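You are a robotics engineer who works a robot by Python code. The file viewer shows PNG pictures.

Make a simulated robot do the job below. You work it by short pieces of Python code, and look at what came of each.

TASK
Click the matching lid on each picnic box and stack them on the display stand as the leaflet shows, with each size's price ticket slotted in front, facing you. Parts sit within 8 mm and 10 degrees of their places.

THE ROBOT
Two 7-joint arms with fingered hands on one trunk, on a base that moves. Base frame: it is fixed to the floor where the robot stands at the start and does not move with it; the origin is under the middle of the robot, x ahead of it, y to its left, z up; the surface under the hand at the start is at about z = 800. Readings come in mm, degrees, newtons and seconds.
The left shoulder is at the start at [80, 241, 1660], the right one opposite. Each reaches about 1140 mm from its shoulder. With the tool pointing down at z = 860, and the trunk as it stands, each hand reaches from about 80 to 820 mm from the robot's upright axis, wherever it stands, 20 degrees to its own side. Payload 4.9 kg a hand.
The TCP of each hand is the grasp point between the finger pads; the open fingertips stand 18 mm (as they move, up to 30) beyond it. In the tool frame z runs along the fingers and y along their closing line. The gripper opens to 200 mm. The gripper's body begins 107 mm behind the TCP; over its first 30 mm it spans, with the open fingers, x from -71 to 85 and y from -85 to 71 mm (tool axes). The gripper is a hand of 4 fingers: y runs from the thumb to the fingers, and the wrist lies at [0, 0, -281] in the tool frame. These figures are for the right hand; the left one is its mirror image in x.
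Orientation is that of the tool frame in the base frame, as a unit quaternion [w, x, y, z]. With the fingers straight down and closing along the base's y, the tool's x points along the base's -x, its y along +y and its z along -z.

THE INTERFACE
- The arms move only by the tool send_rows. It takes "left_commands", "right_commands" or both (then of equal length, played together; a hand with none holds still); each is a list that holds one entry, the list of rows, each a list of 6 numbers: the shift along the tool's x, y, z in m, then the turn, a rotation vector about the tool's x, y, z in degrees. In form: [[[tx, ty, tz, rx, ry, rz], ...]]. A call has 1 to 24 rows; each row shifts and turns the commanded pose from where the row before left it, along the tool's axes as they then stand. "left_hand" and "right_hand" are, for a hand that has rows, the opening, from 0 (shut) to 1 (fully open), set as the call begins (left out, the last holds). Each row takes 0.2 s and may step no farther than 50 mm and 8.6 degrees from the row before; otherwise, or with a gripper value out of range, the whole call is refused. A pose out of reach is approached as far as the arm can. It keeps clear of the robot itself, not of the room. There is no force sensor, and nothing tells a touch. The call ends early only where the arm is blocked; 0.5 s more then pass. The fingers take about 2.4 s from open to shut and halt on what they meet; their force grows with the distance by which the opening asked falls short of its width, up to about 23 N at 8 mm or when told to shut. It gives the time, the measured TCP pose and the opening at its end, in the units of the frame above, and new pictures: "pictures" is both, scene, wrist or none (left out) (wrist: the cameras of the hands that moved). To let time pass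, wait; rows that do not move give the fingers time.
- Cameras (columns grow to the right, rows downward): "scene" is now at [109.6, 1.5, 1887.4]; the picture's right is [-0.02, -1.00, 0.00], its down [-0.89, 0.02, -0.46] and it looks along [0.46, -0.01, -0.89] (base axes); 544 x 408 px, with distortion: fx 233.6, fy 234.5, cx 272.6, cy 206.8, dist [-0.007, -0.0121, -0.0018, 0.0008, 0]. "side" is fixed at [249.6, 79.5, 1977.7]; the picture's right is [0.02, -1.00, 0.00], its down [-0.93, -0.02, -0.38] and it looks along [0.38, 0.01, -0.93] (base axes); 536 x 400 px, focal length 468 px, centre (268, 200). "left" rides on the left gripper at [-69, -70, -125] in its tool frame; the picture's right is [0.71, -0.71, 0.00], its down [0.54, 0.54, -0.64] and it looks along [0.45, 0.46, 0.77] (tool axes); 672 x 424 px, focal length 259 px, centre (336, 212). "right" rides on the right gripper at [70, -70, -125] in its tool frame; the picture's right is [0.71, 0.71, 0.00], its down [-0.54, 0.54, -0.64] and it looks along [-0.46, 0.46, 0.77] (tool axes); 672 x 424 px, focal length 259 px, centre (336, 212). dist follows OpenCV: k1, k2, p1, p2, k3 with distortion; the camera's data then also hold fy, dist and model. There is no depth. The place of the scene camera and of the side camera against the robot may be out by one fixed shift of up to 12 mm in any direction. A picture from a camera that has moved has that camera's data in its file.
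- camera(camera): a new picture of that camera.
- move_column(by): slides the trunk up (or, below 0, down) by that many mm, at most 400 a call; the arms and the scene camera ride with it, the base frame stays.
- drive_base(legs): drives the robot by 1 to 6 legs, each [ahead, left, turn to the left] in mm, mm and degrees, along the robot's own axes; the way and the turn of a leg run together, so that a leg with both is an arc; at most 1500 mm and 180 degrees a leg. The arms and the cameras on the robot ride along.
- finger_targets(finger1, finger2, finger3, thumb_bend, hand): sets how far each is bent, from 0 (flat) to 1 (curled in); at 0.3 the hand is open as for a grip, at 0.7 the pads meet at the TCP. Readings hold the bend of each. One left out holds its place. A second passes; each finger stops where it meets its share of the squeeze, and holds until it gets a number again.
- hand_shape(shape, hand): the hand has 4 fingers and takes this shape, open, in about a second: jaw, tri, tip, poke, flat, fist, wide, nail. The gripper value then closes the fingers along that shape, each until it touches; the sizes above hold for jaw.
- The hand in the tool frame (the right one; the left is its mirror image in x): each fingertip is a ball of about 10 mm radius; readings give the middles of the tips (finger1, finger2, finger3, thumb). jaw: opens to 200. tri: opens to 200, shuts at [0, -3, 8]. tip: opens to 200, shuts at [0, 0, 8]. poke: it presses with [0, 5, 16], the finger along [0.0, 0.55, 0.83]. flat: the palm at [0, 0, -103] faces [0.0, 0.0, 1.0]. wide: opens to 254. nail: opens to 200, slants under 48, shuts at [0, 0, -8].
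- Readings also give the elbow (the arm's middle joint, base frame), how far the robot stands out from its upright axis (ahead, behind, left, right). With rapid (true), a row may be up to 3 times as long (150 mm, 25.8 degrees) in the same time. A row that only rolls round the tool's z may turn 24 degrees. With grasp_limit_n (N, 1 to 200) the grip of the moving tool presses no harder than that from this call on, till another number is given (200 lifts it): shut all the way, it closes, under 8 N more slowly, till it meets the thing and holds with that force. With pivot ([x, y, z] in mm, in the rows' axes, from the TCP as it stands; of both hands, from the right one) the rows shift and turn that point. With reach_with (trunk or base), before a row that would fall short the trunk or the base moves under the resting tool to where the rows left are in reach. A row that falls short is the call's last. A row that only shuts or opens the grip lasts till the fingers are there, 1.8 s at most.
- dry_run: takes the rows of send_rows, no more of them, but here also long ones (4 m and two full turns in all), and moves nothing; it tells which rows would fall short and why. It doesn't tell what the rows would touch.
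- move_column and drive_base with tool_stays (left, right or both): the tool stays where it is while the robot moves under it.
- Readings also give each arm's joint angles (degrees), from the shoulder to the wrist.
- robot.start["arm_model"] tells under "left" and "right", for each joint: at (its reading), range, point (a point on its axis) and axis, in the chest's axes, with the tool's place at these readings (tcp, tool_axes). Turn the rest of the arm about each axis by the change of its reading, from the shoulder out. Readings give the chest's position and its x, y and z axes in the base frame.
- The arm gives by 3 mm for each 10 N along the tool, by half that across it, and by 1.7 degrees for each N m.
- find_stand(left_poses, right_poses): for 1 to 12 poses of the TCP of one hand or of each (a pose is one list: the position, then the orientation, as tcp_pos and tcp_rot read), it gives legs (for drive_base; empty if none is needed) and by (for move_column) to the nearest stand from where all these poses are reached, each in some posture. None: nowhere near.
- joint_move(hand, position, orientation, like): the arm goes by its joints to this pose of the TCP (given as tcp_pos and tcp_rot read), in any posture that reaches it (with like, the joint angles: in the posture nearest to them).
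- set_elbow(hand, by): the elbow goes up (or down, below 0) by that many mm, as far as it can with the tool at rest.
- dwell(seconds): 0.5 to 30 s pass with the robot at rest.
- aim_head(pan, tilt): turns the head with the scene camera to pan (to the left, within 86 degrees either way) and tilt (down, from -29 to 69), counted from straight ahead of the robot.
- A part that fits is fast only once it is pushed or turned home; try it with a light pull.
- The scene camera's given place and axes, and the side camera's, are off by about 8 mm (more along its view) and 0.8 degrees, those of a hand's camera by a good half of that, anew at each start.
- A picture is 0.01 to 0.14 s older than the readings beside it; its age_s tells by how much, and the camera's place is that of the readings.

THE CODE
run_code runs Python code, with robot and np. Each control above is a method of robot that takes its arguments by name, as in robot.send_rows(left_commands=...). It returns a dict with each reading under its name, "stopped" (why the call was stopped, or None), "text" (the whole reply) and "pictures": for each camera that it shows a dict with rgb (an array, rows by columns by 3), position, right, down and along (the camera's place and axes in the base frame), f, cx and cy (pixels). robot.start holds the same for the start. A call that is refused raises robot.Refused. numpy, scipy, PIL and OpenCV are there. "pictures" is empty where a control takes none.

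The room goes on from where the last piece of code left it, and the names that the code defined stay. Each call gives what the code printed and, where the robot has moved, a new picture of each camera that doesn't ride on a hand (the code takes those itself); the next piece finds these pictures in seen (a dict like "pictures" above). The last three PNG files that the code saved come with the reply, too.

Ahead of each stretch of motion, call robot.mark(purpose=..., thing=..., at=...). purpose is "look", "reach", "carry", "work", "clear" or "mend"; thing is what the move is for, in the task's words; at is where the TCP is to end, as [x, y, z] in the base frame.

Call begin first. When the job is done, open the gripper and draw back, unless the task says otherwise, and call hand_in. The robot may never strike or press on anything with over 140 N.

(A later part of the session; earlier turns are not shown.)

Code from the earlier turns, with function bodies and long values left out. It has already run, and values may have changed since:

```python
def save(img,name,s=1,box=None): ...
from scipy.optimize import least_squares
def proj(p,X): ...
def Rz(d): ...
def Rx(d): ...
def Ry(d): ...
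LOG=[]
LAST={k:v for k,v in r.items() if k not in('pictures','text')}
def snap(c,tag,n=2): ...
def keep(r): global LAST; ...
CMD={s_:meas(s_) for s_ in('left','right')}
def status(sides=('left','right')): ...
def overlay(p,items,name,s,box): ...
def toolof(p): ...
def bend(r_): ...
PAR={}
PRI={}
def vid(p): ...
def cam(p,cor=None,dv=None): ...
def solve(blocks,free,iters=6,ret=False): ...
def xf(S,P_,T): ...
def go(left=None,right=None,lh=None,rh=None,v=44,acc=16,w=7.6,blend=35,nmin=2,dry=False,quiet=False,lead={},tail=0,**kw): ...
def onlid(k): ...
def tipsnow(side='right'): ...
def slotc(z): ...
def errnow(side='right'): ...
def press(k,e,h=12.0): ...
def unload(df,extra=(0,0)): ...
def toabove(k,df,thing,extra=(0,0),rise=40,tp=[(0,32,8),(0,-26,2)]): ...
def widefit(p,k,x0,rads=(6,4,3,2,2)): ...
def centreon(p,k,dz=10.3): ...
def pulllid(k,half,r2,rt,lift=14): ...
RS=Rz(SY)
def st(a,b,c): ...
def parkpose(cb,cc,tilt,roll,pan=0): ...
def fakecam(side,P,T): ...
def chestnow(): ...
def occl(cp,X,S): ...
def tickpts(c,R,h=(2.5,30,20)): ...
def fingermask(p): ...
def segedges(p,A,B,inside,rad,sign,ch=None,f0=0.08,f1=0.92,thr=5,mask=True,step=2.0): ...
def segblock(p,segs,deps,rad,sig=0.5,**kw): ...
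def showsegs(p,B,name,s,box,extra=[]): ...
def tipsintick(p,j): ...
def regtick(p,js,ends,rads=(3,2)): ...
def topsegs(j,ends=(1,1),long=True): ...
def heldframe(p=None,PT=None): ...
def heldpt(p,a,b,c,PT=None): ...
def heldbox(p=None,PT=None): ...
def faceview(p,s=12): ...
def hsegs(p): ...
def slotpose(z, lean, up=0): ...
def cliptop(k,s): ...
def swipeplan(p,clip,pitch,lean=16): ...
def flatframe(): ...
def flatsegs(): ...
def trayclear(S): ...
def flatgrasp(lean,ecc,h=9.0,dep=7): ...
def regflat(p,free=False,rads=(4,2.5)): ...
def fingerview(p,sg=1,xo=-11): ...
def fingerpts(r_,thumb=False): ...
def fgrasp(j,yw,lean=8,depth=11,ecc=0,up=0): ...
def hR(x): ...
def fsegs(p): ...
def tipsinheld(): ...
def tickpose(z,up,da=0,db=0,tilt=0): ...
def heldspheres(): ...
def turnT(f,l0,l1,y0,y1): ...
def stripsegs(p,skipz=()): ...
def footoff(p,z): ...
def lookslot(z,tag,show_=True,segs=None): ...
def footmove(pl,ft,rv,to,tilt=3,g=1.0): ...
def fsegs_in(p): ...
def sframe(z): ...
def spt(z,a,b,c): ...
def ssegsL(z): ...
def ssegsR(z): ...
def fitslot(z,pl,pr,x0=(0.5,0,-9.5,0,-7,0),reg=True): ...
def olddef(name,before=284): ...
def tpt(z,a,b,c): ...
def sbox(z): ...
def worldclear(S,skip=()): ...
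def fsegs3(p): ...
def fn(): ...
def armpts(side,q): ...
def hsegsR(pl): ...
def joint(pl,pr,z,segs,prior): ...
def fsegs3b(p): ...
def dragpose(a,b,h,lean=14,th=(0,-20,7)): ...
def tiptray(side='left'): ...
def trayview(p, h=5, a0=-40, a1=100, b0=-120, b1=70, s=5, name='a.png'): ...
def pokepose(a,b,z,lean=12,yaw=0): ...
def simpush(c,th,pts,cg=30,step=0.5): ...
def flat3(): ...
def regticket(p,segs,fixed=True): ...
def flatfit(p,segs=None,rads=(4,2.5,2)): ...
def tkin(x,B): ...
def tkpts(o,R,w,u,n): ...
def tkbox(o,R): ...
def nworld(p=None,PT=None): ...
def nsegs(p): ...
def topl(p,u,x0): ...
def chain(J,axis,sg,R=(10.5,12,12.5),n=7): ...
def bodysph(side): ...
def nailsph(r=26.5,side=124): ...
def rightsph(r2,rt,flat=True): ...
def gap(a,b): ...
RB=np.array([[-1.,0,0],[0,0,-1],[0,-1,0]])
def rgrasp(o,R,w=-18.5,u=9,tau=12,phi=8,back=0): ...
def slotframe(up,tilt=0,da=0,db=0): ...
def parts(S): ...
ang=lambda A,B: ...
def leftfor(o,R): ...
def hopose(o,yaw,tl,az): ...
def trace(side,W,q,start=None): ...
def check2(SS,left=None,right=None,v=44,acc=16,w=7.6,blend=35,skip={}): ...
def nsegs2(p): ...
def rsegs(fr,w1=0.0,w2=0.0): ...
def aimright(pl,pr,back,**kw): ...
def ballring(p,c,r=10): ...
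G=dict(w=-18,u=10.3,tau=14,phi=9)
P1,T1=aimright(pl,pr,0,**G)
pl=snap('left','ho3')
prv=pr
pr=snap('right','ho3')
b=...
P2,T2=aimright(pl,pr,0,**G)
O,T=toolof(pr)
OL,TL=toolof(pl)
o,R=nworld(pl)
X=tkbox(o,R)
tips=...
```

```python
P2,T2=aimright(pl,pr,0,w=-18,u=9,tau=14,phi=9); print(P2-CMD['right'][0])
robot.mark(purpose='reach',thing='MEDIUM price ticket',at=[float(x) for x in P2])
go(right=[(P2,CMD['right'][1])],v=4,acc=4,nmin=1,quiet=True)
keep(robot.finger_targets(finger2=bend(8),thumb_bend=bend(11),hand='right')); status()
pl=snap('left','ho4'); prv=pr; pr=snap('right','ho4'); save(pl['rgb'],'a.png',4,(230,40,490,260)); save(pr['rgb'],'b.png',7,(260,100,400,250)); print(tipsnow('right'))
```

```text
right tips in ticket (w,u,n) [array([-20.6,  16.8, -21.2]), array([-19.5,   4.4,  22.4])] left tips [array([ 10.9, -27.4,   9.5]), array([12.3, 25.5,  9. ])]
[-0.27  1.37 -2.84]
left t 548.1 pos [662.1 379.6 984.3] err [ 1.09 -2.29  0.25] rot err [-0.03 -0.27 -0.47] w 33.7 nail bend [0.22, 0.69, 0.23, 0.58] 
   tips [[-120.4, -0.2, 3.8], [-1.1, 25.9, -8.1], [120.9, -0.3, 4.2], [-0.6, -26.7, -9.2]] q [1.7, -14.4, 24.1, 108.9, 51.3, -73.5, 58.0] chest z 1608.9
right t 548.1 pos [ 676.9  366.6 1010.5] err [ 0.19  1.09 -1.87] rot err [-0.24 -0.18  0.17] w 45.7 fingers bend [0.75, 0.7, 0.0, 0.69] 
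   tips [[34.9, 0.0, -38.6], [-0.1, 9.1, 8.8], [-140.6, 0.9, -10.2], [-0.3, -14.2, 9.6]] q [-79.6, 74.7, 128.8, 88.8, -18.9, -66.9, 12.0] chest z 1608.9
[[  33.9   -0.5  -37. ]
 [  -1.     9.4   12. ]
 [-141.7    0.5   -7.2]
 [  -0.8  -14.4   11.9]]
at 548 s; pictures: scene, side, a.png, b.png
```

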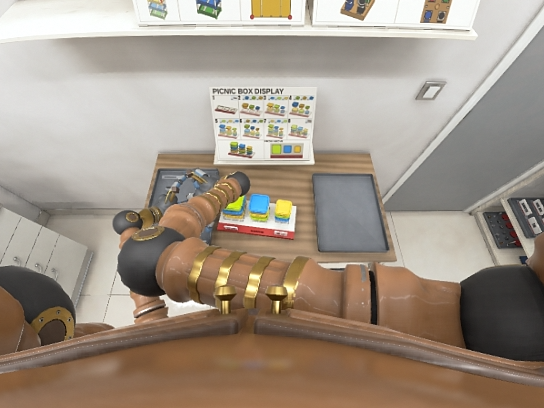

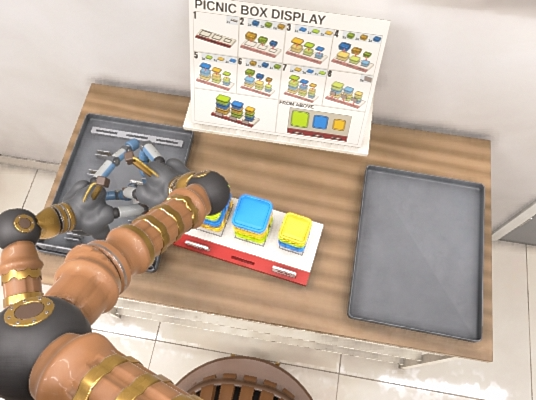

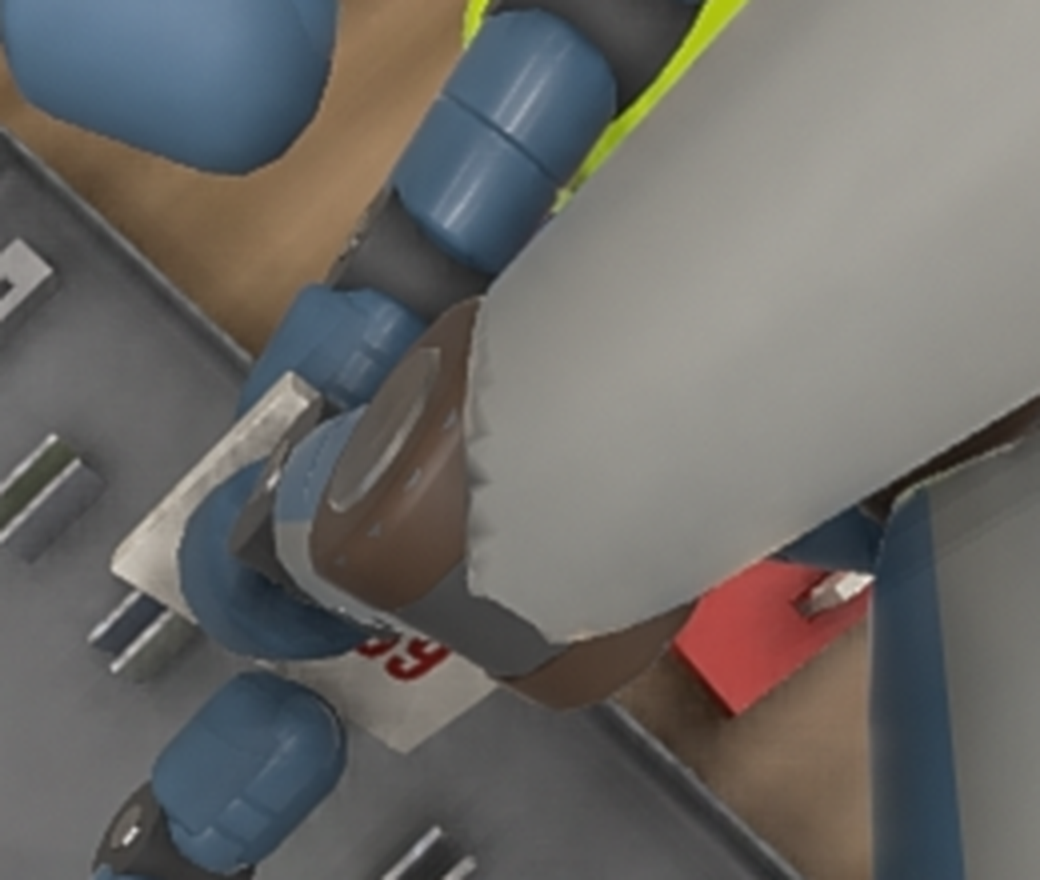

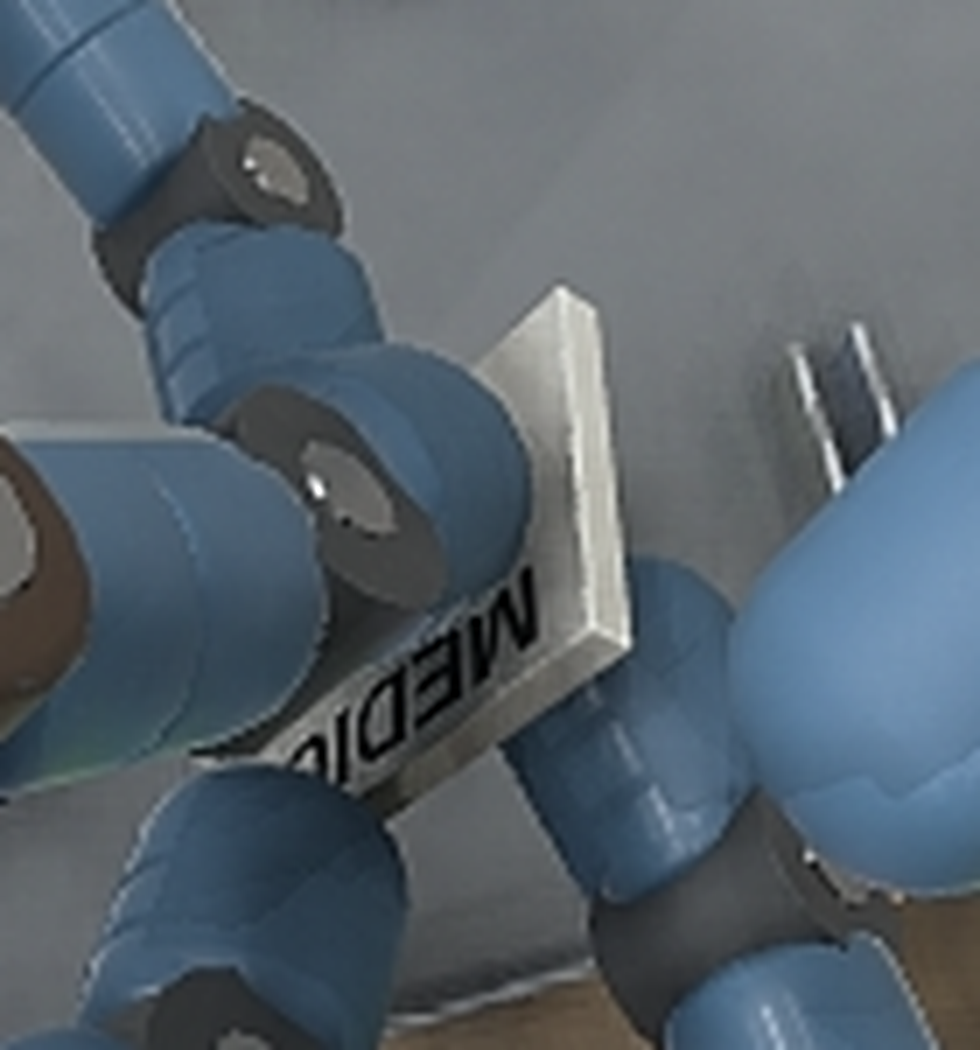

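```python
robot.mark(purpose='reach',thing='MEDIUM price ticket',at=[float(x) for x in CMD['right'][0]])
keep(robot.finger_targets(finger2=bend(7.5),thumb_bend=bend(7.5),hand='right')); status()
pl=snap('left','ho5'); pr=snap('right','ho5'); save(pl['rgb'],'a.png',4,(230,40,490,260)); save(pr['rgb'],'b.png',7,(260,100,400,250)); print(tipsnow('right'))
```

```text
left t 549.0 pos [662.3 379.2 984.3] err [ 1.29 -2.69  0.25] rot err [ 0.16 -0.17 -0.56] w 33.3 nail bend [0.22, 0.69, 0.23, 0.58] 
   tips [[-120.4, -0.2, 3.8], [-1.1, 25.9, -8.1], [120.9, -0.3, 4.2], [0.0, -25.2, -8.3]] q [1.6, -14.4, 24.1, 108.9, 51.2, -73.5, 58.0] chest z 1608.9
right t 549.0 pos [ 676.9  367.  1010.5] err [ 0.19  1.49 -1.87] rot err [-0.27  0.03  0.24] w 42.2 fingers bend [0.75, 0.67, 0.0, 0.7] 
   tips [[34.9, 0.0, -38.6], [-0.7, 15.3, 9.5], [-140.6, 0.9, -10.2], [0.8, -4.0, 6.7]] q [-79.6, 74.7, 128.8, 88.8, -18.9, -66.9, 12.0] chest z 1608.9
[[  33.9   -0.5  -37. ]
 [  -2.    15.3   12.8]
 [-141.7    0.5   -7.2]
 [  -1.5   -4.4    9.9]]
at 549 s; pictures: scene, side, a.png, b.png
```

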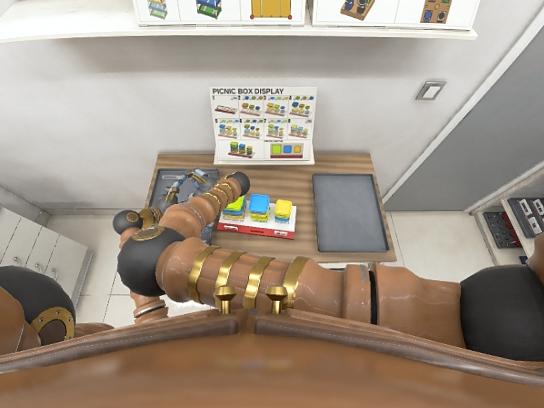

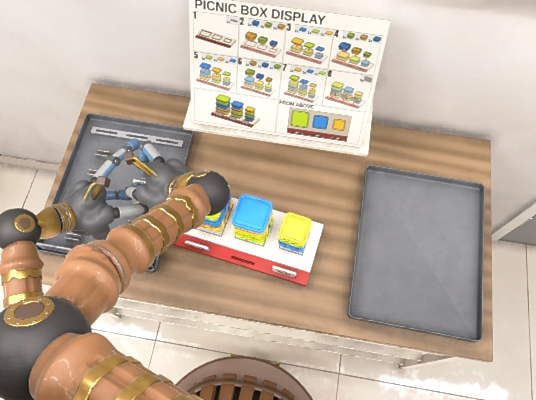

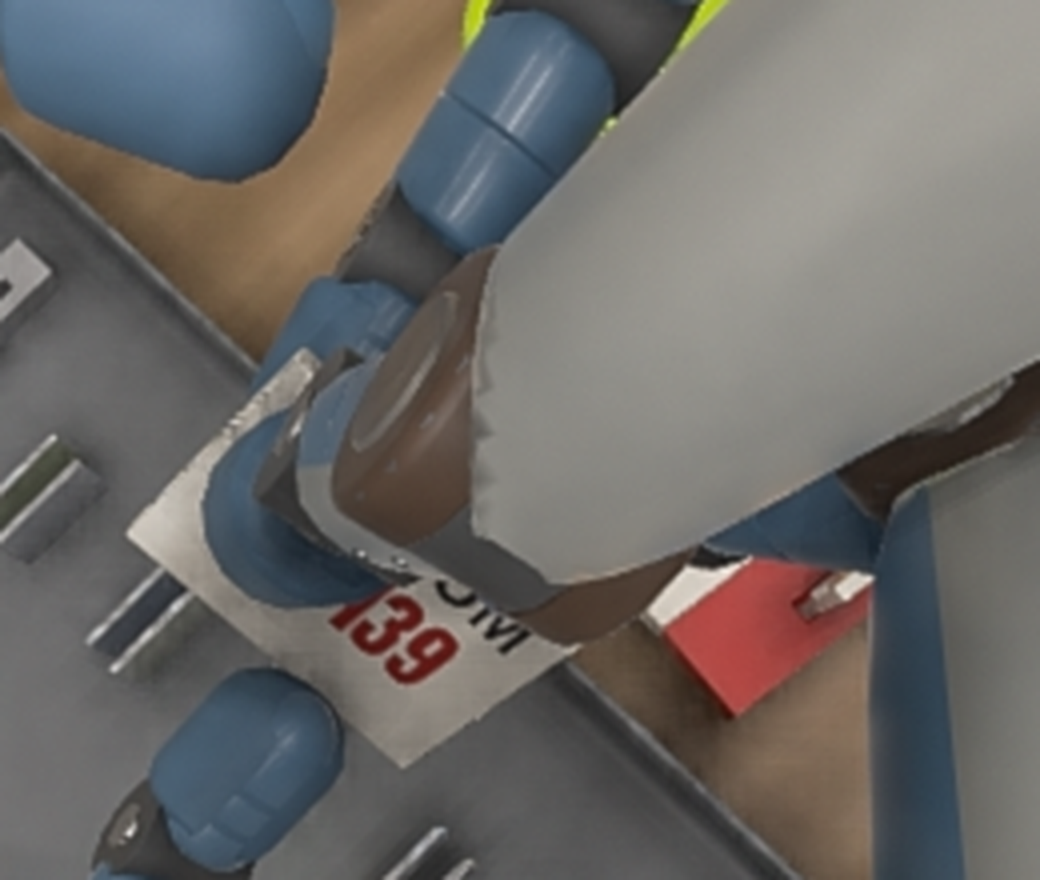

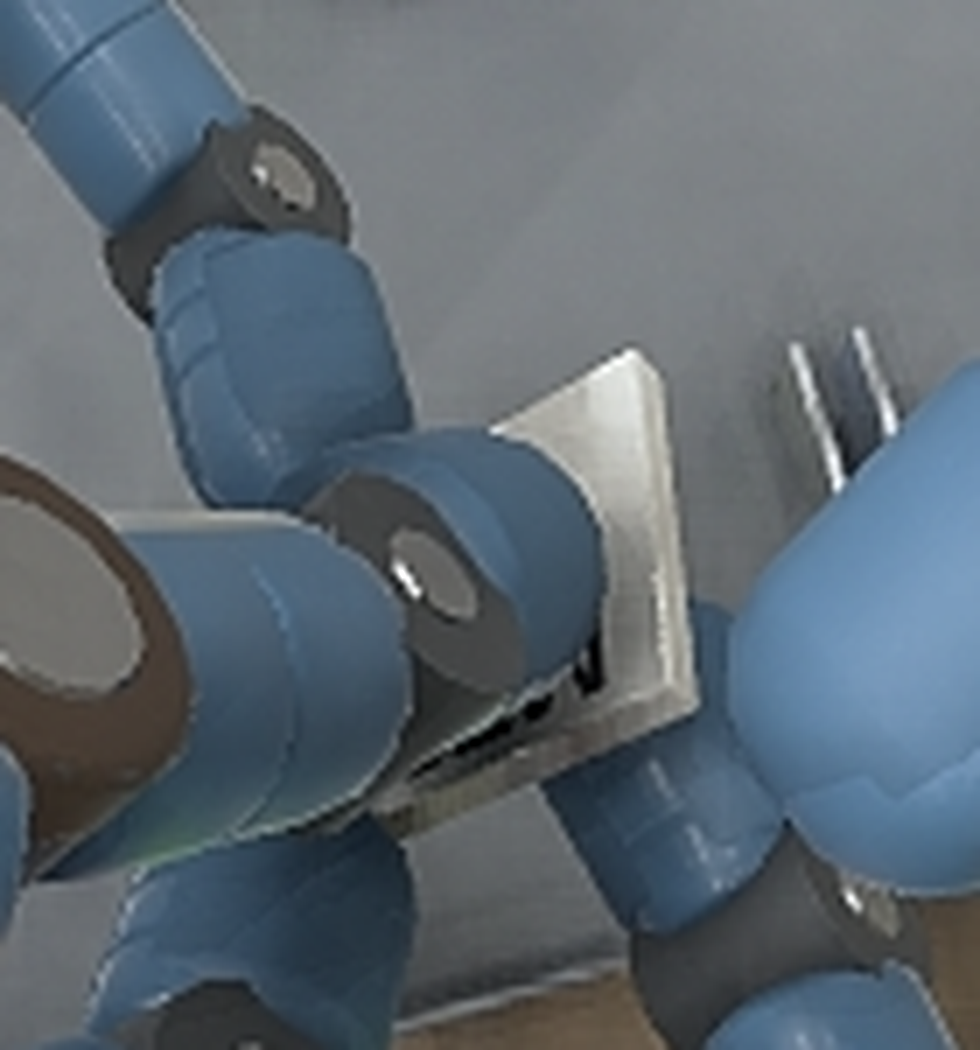

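```python
P0,T0=CMD['left']; P1=P0-T0[:,2]*75+T0[:,1]*12
print(gap(xf(nailsph(33.5,146),P0,T0),xf(rightsph(15,4),*CMD['right'])))
check2({'left':nailsph(33.5,146),'right':rightsph(15,4)},[(P1,T0)],None,v=24,acc=8)
robot.mark(purpose='clear',thing='MEDIUM price ticket',at=[float(x) for x in P1])
keep(robot.send_rows(left_commands=[[[0,0,0,0,0,0]]],left_hand=0.235)); status()
```

```text
(12.8, (21, 24))
6 rows {'left': (39.3, 'plate', 0.5), 'hands': (8.8, (21, 28), 2)}
left t 550.5 pos [662.2 379.3 984.3] err [ 1.19 -2.59  0.25] rot err [ 0.16 -0.17 -0.56] w 47.6 nail bend [0.0, 0.65, 0.0, 0.55] 
   tips [[-144.8, 0.5, -13.1], [0.0, 33.5, -8.1], [143.6, 0.9, -11.1], [-0.5, -33.2, -7.8]] q [1.6, -14.4, 24.1, 108.9, 51.2, -73.5, 58.0] chest z 1608.9
right t 550.5 pos [ 676.9  366.9 1010.4] err [ 0.19  1.39 -1.97] rot err [-0.29 -0.11  0.31] w 42.2 fingers bend [0.75, 0.67, 0.0, 0.7] 
   tips [[34.9, 0.0, -38.6], [-0.7, 15.3, 9.5], [-140.6, 0.9, -10.2], [0.8, -4.0, 6.7]] q [-79.6, 74.7, 128.8, 88.8, -18.9, -66.9, 12.0] chest z 1608.9
at 551 s; pictures: scene, side
```

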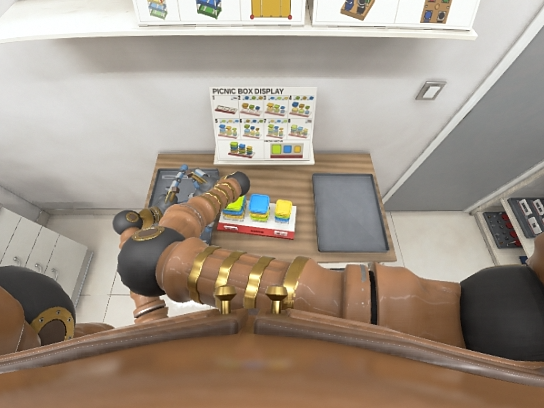

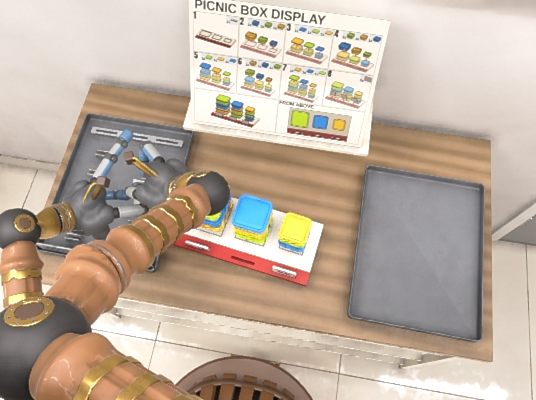

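```python
pl=snap('left','ho6'); pr=snap('right','ho6'); save(pl['rgb'],'a.png',4,(230,40,490,260)); save(pr['rgb'],'b.png',7,(260,100,400,250)); print(tipsnow('right'),tipsnow('left'))
```

```text
[[  33.9   -0.5  -37. ]
 [  -2.    15.3   12.8]
 [-141.7    0.5   -7.2]
 [  -1.5   -4.4    9.9]] [[-144.5   -3.4  -12.2]
 [  -0.1   30.4   -7.2]
 [ 144.2   -1.1  -10.6]
 [   0.4  -35.    -6.9]]
at 551 s; pictures: scene, side, a.png, b.png
```

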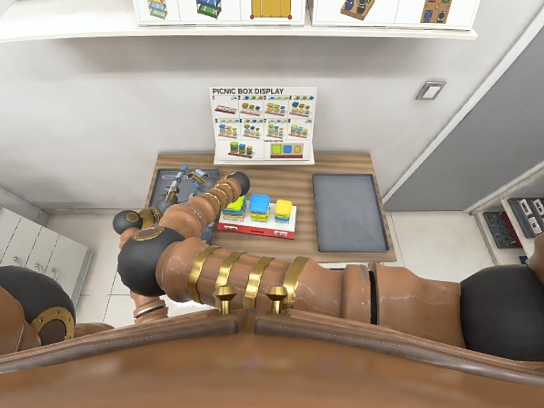

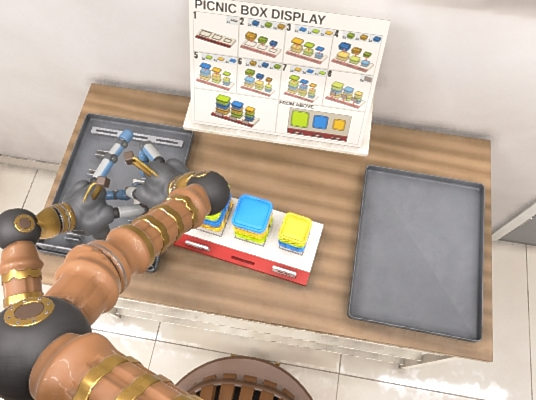

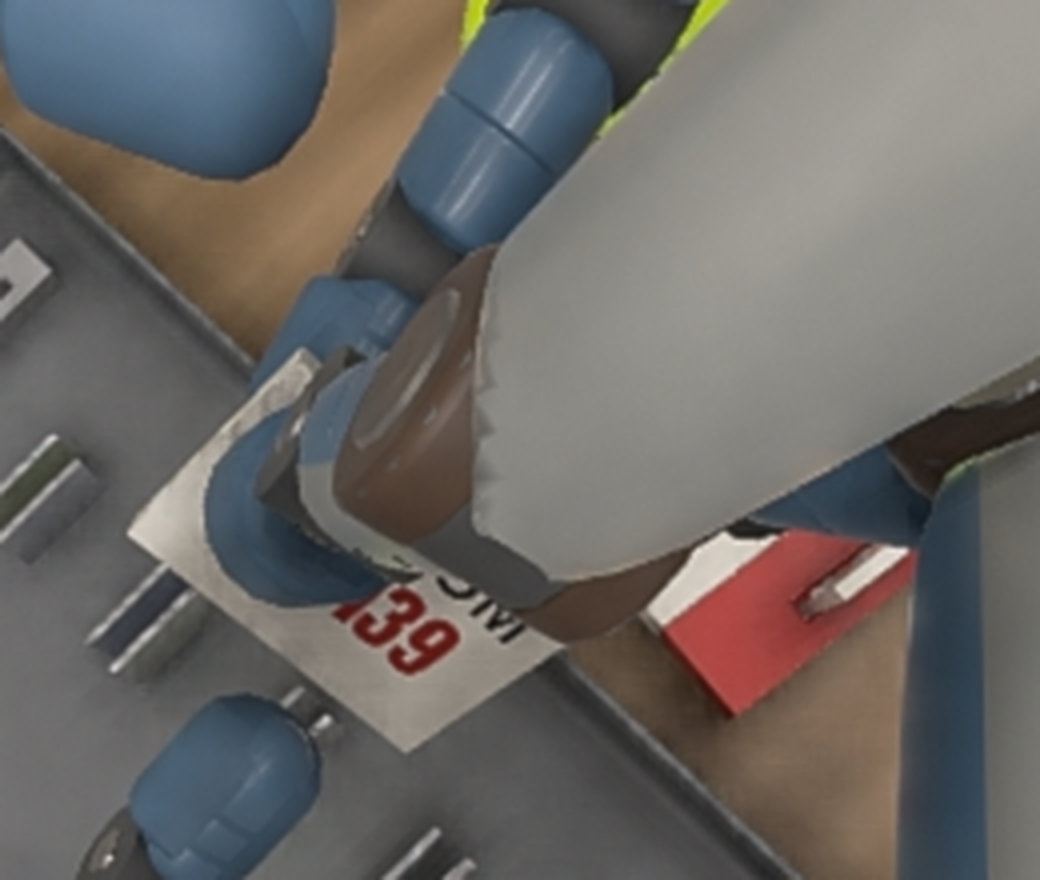

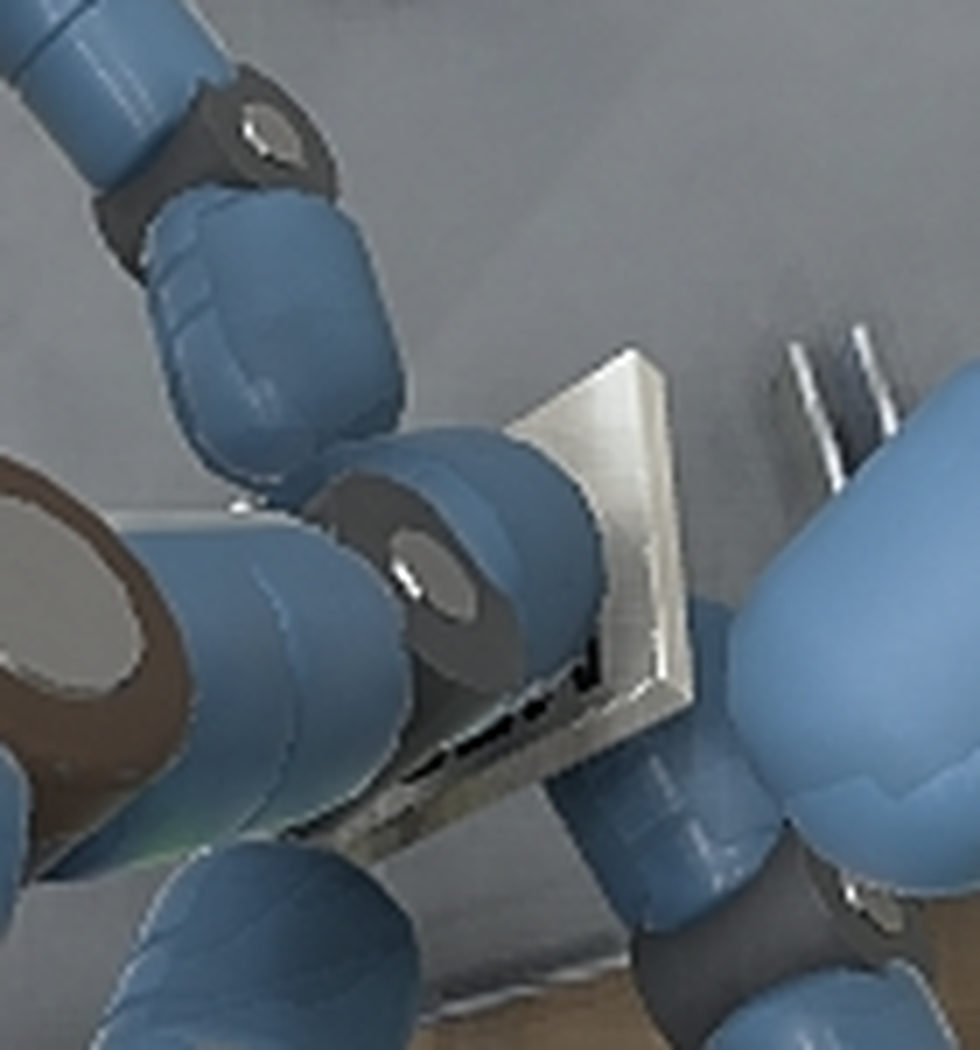

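```python
GB=RB.T
def gtool(): x=PAR['g']; return x[:3],(Rz(x[4])@Rx(x[3])@Ry(x[5])@RB).T      # tau, phi, twist
def gworld(p=None,PT=None):
    O,T=PT or toolof(p); o,R=gtool(); return O+T@o,T@R
p3=[x for x in LOG if x.get('tag')=='ho3'][1]
PAR[vid(pr)][:]=PAR[vid(p3)]; PRI[vid(pr)]=(PAR[vid(pr)].copy(),np.array([1.2,1.2,1.2,.2,.2,.2]))
o,R=nworld(pl); O,T=toolof(pr)
PAR['g']=np.r_[T.T@(o-O)+[0,4,0],14,9,0.]; print(PAR['g'])
PRI['g']=(PAR['g'].copy(),np.array([3,4,3,8,5,8.]))
def gL():
    o,R=gworld(pr); f=lambda w,u:tkpts(o,R,w,u,1); c=f(0,0); m=dict(mask=False,step=1.5)
    return [(f(-1,-1),f(-.6,-1),c,1,m),(f(-.2,-1),f(1,-1),c,1,m),(f(-1,-1),f(-1,1),c,1,m),(f(1,-1),f(1,.5),c,1,m)]
def gR(p,w1=-.5,w2=.4):
    o,R=gworld(p); f=lambda w,u,n:tkpts(o,R,w,u,n); c=f(0,0,0); m=dict(mask=False,step=1.2)
    return [(f(-1,-1,1),f(w1,-1,1),c,1,m),(f(-1,-1,-1),f(-1,1,-1),c,1,m),(f(-1,1,-1),f(w2,1,-1),c,1,dict(m,ch=(1,0,-.3))),(f(-1,-1,1),f(-1,-1,-1),c,1,dict(mask=False,step=.5,f0=.3,f1=.7)),(f(-1,1,1),f(.4,1,1),f(0,1,0),1,dict(m,f0=.15,ch=(1,0,-.3),thr=3))]
for rad in(4,2.5,1.5,1.2):
    b1=segblock(pl,gL,['g',vid(pr)],rad); b2=segblock(pr,lambda:gR(pr),['g'],min(rad,2.5)); sd=solve([b1,b2],['g',vid(pr)],6)
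print(PAR['g'],sd['g'],PAR[vid(pr)],np.bincount(b1[0].idx),np.bincount(b2[0].idx),np.median(np.abs(b1[0]())),np.median(np.abs(b2[0]())))
def gtips(): 
    o,R=gtool(); print('tips in ticket (w,u,n)',[(R.T@(np.array(LAST['right_fingertips'][i])-o)).round(1) for i in(1,3)])
gtips()
showsegs(pl,[b1],'a.png',7,(240,110,400,250)); showsegs(pr,[b2],'b.png',10,(290,135,380,235))
```

```text
[-14.89   1.37  18.71  14.     9.     0.  ]
[-15.93   1.02  20.55  11.61   7.95   3.82] [0.29 0.41 0.79 0.35 0.29 0.38] [ 1.68 -2.97  2.31  0.06 -0.13 -0.27] [11 28 34 22] [14 32 17  4 22] 0.1280942099098848 0.22869297097503682
tips in ticket (w,u,n) [array([-17.9,  11.1, -10.7]), array([-17.9,  10. ,   8.8])]
at 551 s; pictures: a.png, b.png
```

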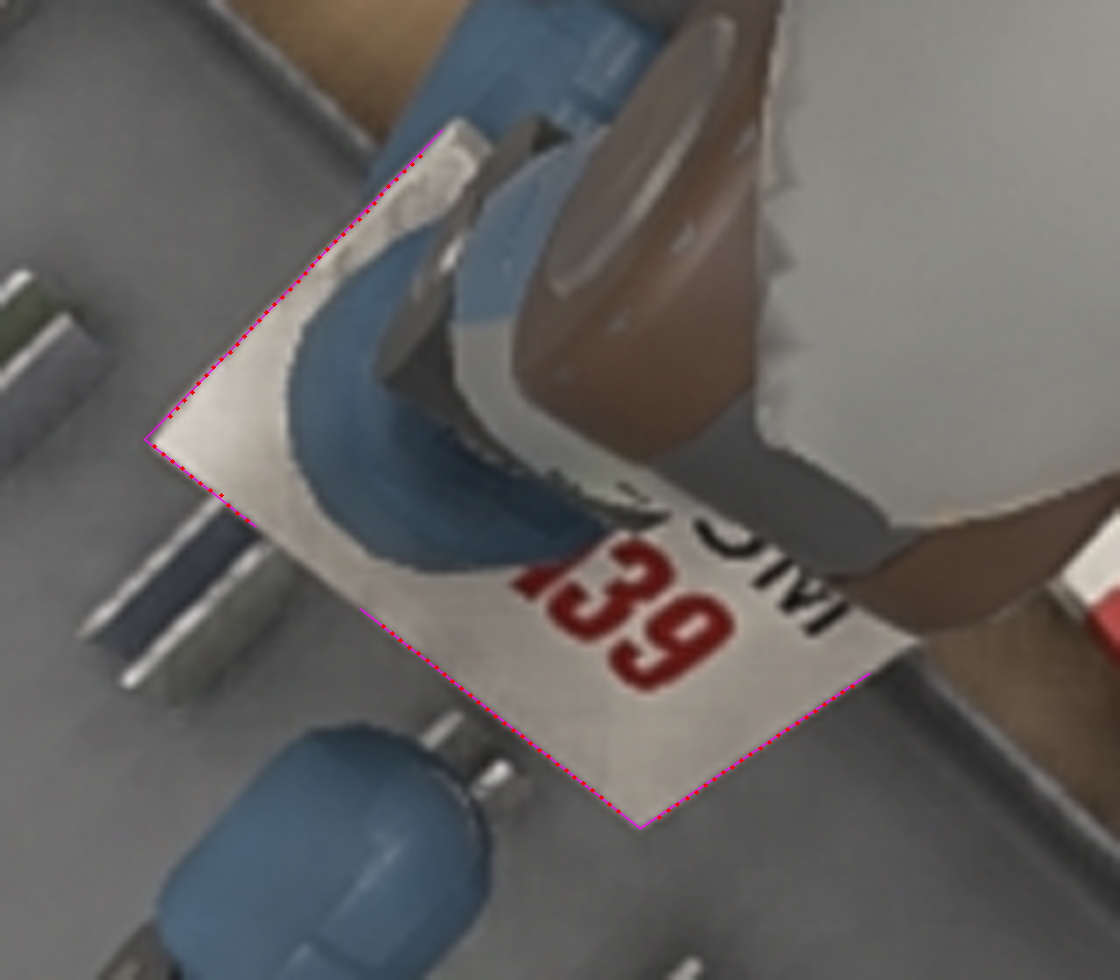

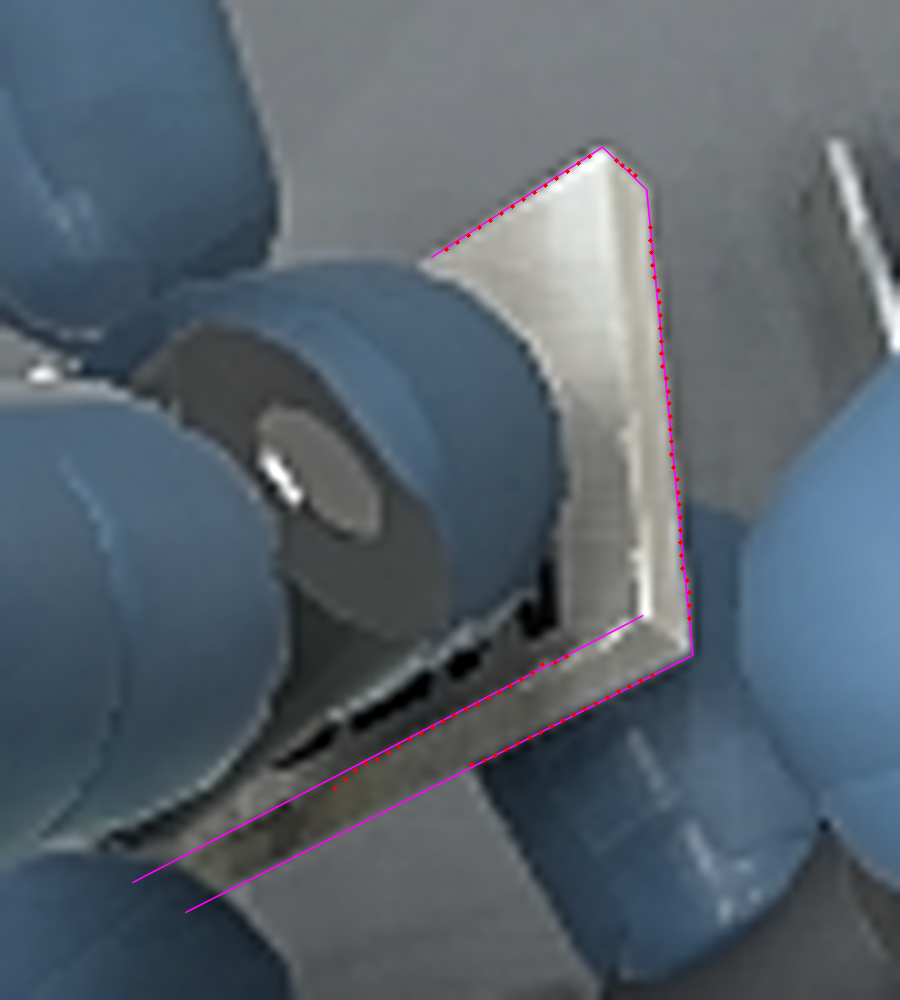

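```python
O,T=toolof(pr)
def ring(c,r,x): t=np.radians(np.arange(0,360,10)); return np.c_[np.full(36,x),c[0]+r*np.cos(t),c[1]+r*np.sin(t)]@T.T+O
overlay(pr,[('line',ring((60,-47),11,11)),('line',ring((35.3,-12),10,11))],'a.png',9,(345,200,465,350))
save(pr['rgb'],'b.png',2)
for k in ('gM','yM','bM'):
    X=onlid(k); Y=(np.asarray(X).reshape(-1,3)-slotc('M'))@RS; print(k,Y.min(0),Y.max(0))
```

```text
Traceback (most recent call last):
  File "code335", line 6, in <module>
    X=onlid(k); Y=(np.asarray(X).reshape(-1,3)-slotc('M'))@RS; print(k,Y.min(0),Y.max(0))
  File "code54", line 2, in onlid
    def onlid(k): x=PAR['ol_'+k]; return lidpts(k[1],x[:3],Rot.from_rotvec(np.radians([x[4],x[5],0])).as_matrix()@Rz(x[3]))
                                         ~~~~~~^^^^^^^^^^^^^^^^^^^^^^^^^^^^^^^^^^^^^^^^^^^^^^^^^^^^^^^^^^^^^^^^^^^^^^^^^^^^
  File "code35", line 15, in lidpts
    return rings([(h,rc,t/2),(h+lip,rc+lip,-t/2+2),(h+lip,rc+lip,-t/2)])@R.T+pos
           ~~~~~^^^^^^^^^^^^^^^^^^^^^^^^^^^^^^^^^^^^^^^^^^^^^^^^^^^^^^^^
  File "code17", line 8, in rings
    def rings(L): return np.vstack([np.c_[ring(h,rc),np.full(24,z)] for h,rc,z in L])
                                          ~~~~^^^^^^
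TypeError: ring() missing 1 required positional argument: 'x'
at 551 s; pictures: a.png, b.png
```

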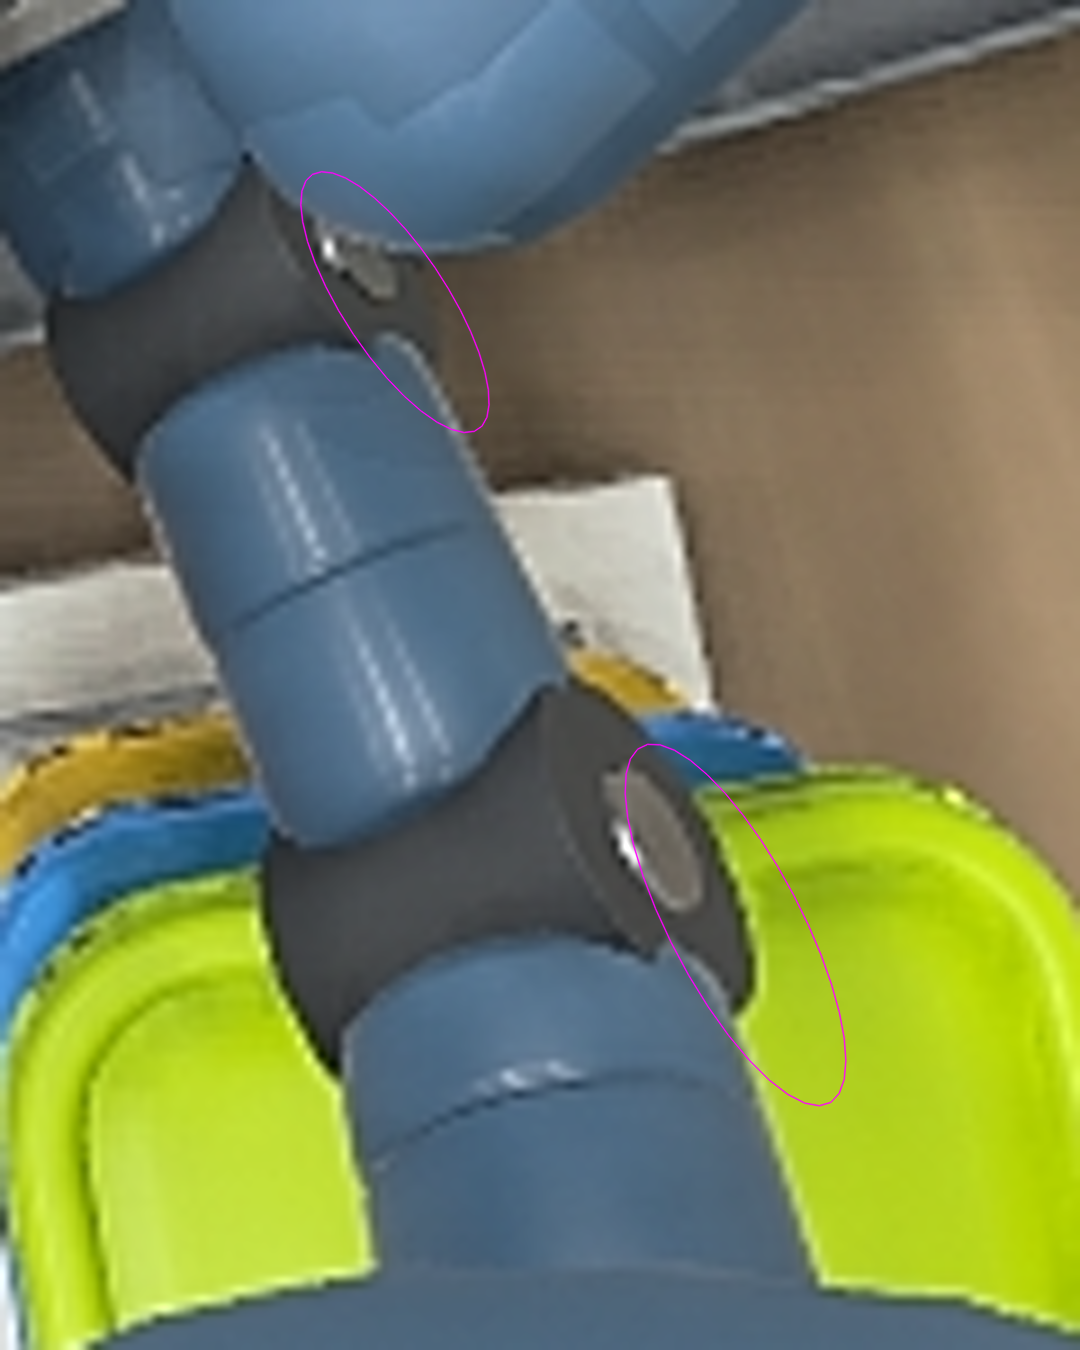

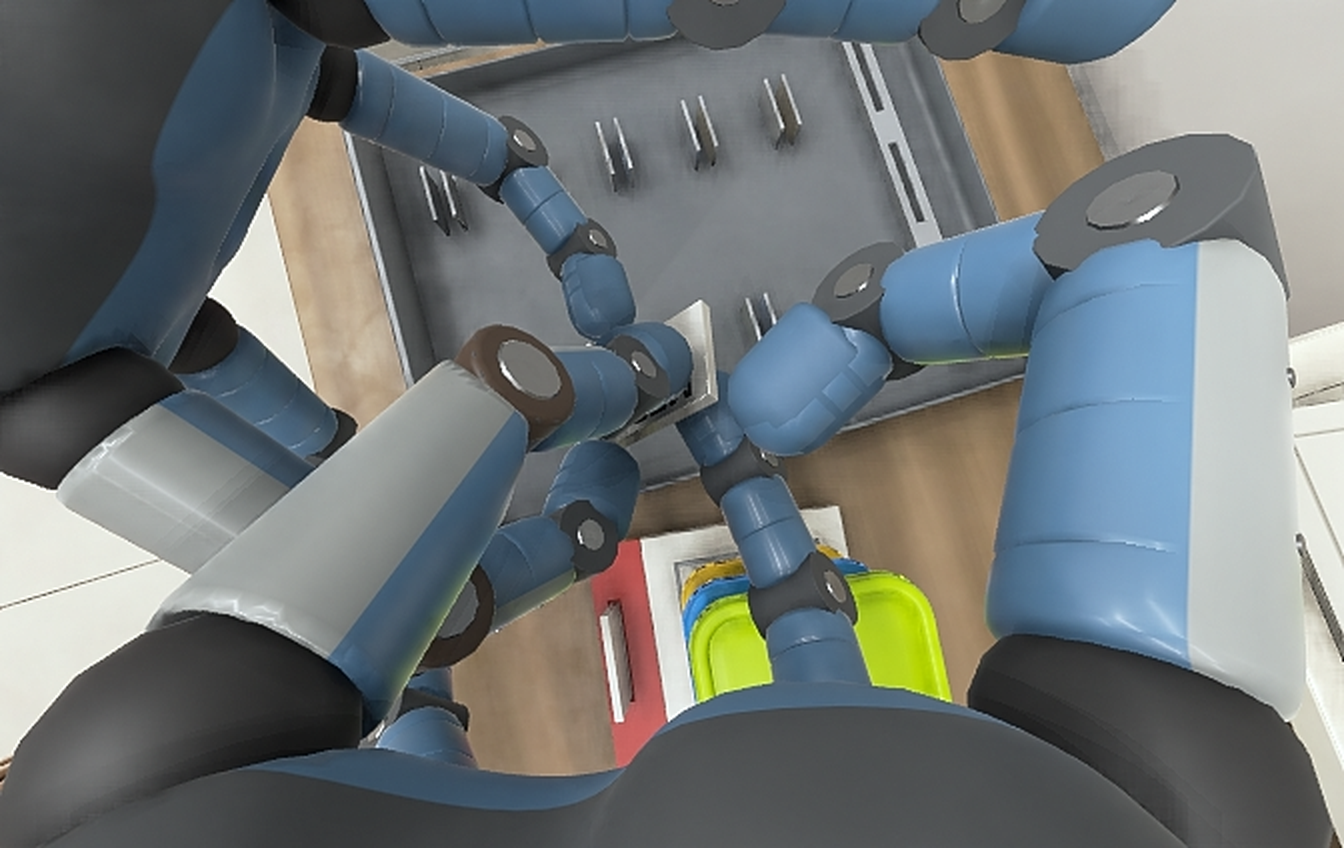

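```python
exec(olddef('ring',30)[1])
O,T=toolof(pr); cR=cam(pr)
def disc(y,z,r,x): t=np.radians(np.arange(0,360,2)); return np.c_[np.full(len(t),x),y+r*np.cos(t),z+r*np.sin(t)]@T.T+O
px=lambda L:np.array(L)/9+[345,200]
near=px([(560,682),(542,740),(565,850),(620,925),(640,725),(705,805),(745,910),(752,990)]); far=px([(265,835),(262,900),(290,1010),(330,1075)]); cen=px([(655,838)])
def f(x):
    d=lambda U,P_:np.linalg.norm(U[:,None]-P_[None],axis=2).min(1)
    return np.r_[d(near,proj(cR,disc(*x))),d(far,proj(cR,disc(x[0],x[1],x[2],-x[3]))),(proj(cR,O+T@[x[3]+.5,x[0],x[1]])-cen).ravel()]
s=least_squares(f,[57,-43,10,10],diff_step=1e-3); print(s.x,np.abs(s.fun).round(1))
overlay(pr,[('line',disc(*s.x)),('line',disc(*s.x[:3],-s.x[3]))],'a.png',9,(345,200,465,350))
for k in ('gM','yM','bM'):
    try: Y=(np.asarray(onlid(k)).reshape(-1,3)-slotc('M'))@RS; print(k,Y.min(0),Y.max(0))
    except Exception as e: print(k,e)
```

```text
[ 51.94 -45.26  10.43  10.55] [0.3 0.1 1.  0.3 0.3 0.7 0.3 0.1 0.4 0.3 0.1 0.1 0.  0.1]
gM [ 45.54 -43.51  32.01] [130.86  41.8   41.08]
yM [ 44.03 -41.64  71.85] [130.51  44.84  81.54]
bM [ 45.22 -42.38 111.57] [130.56  42.96 121.39]
at 551 s; pictures: a.png
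```

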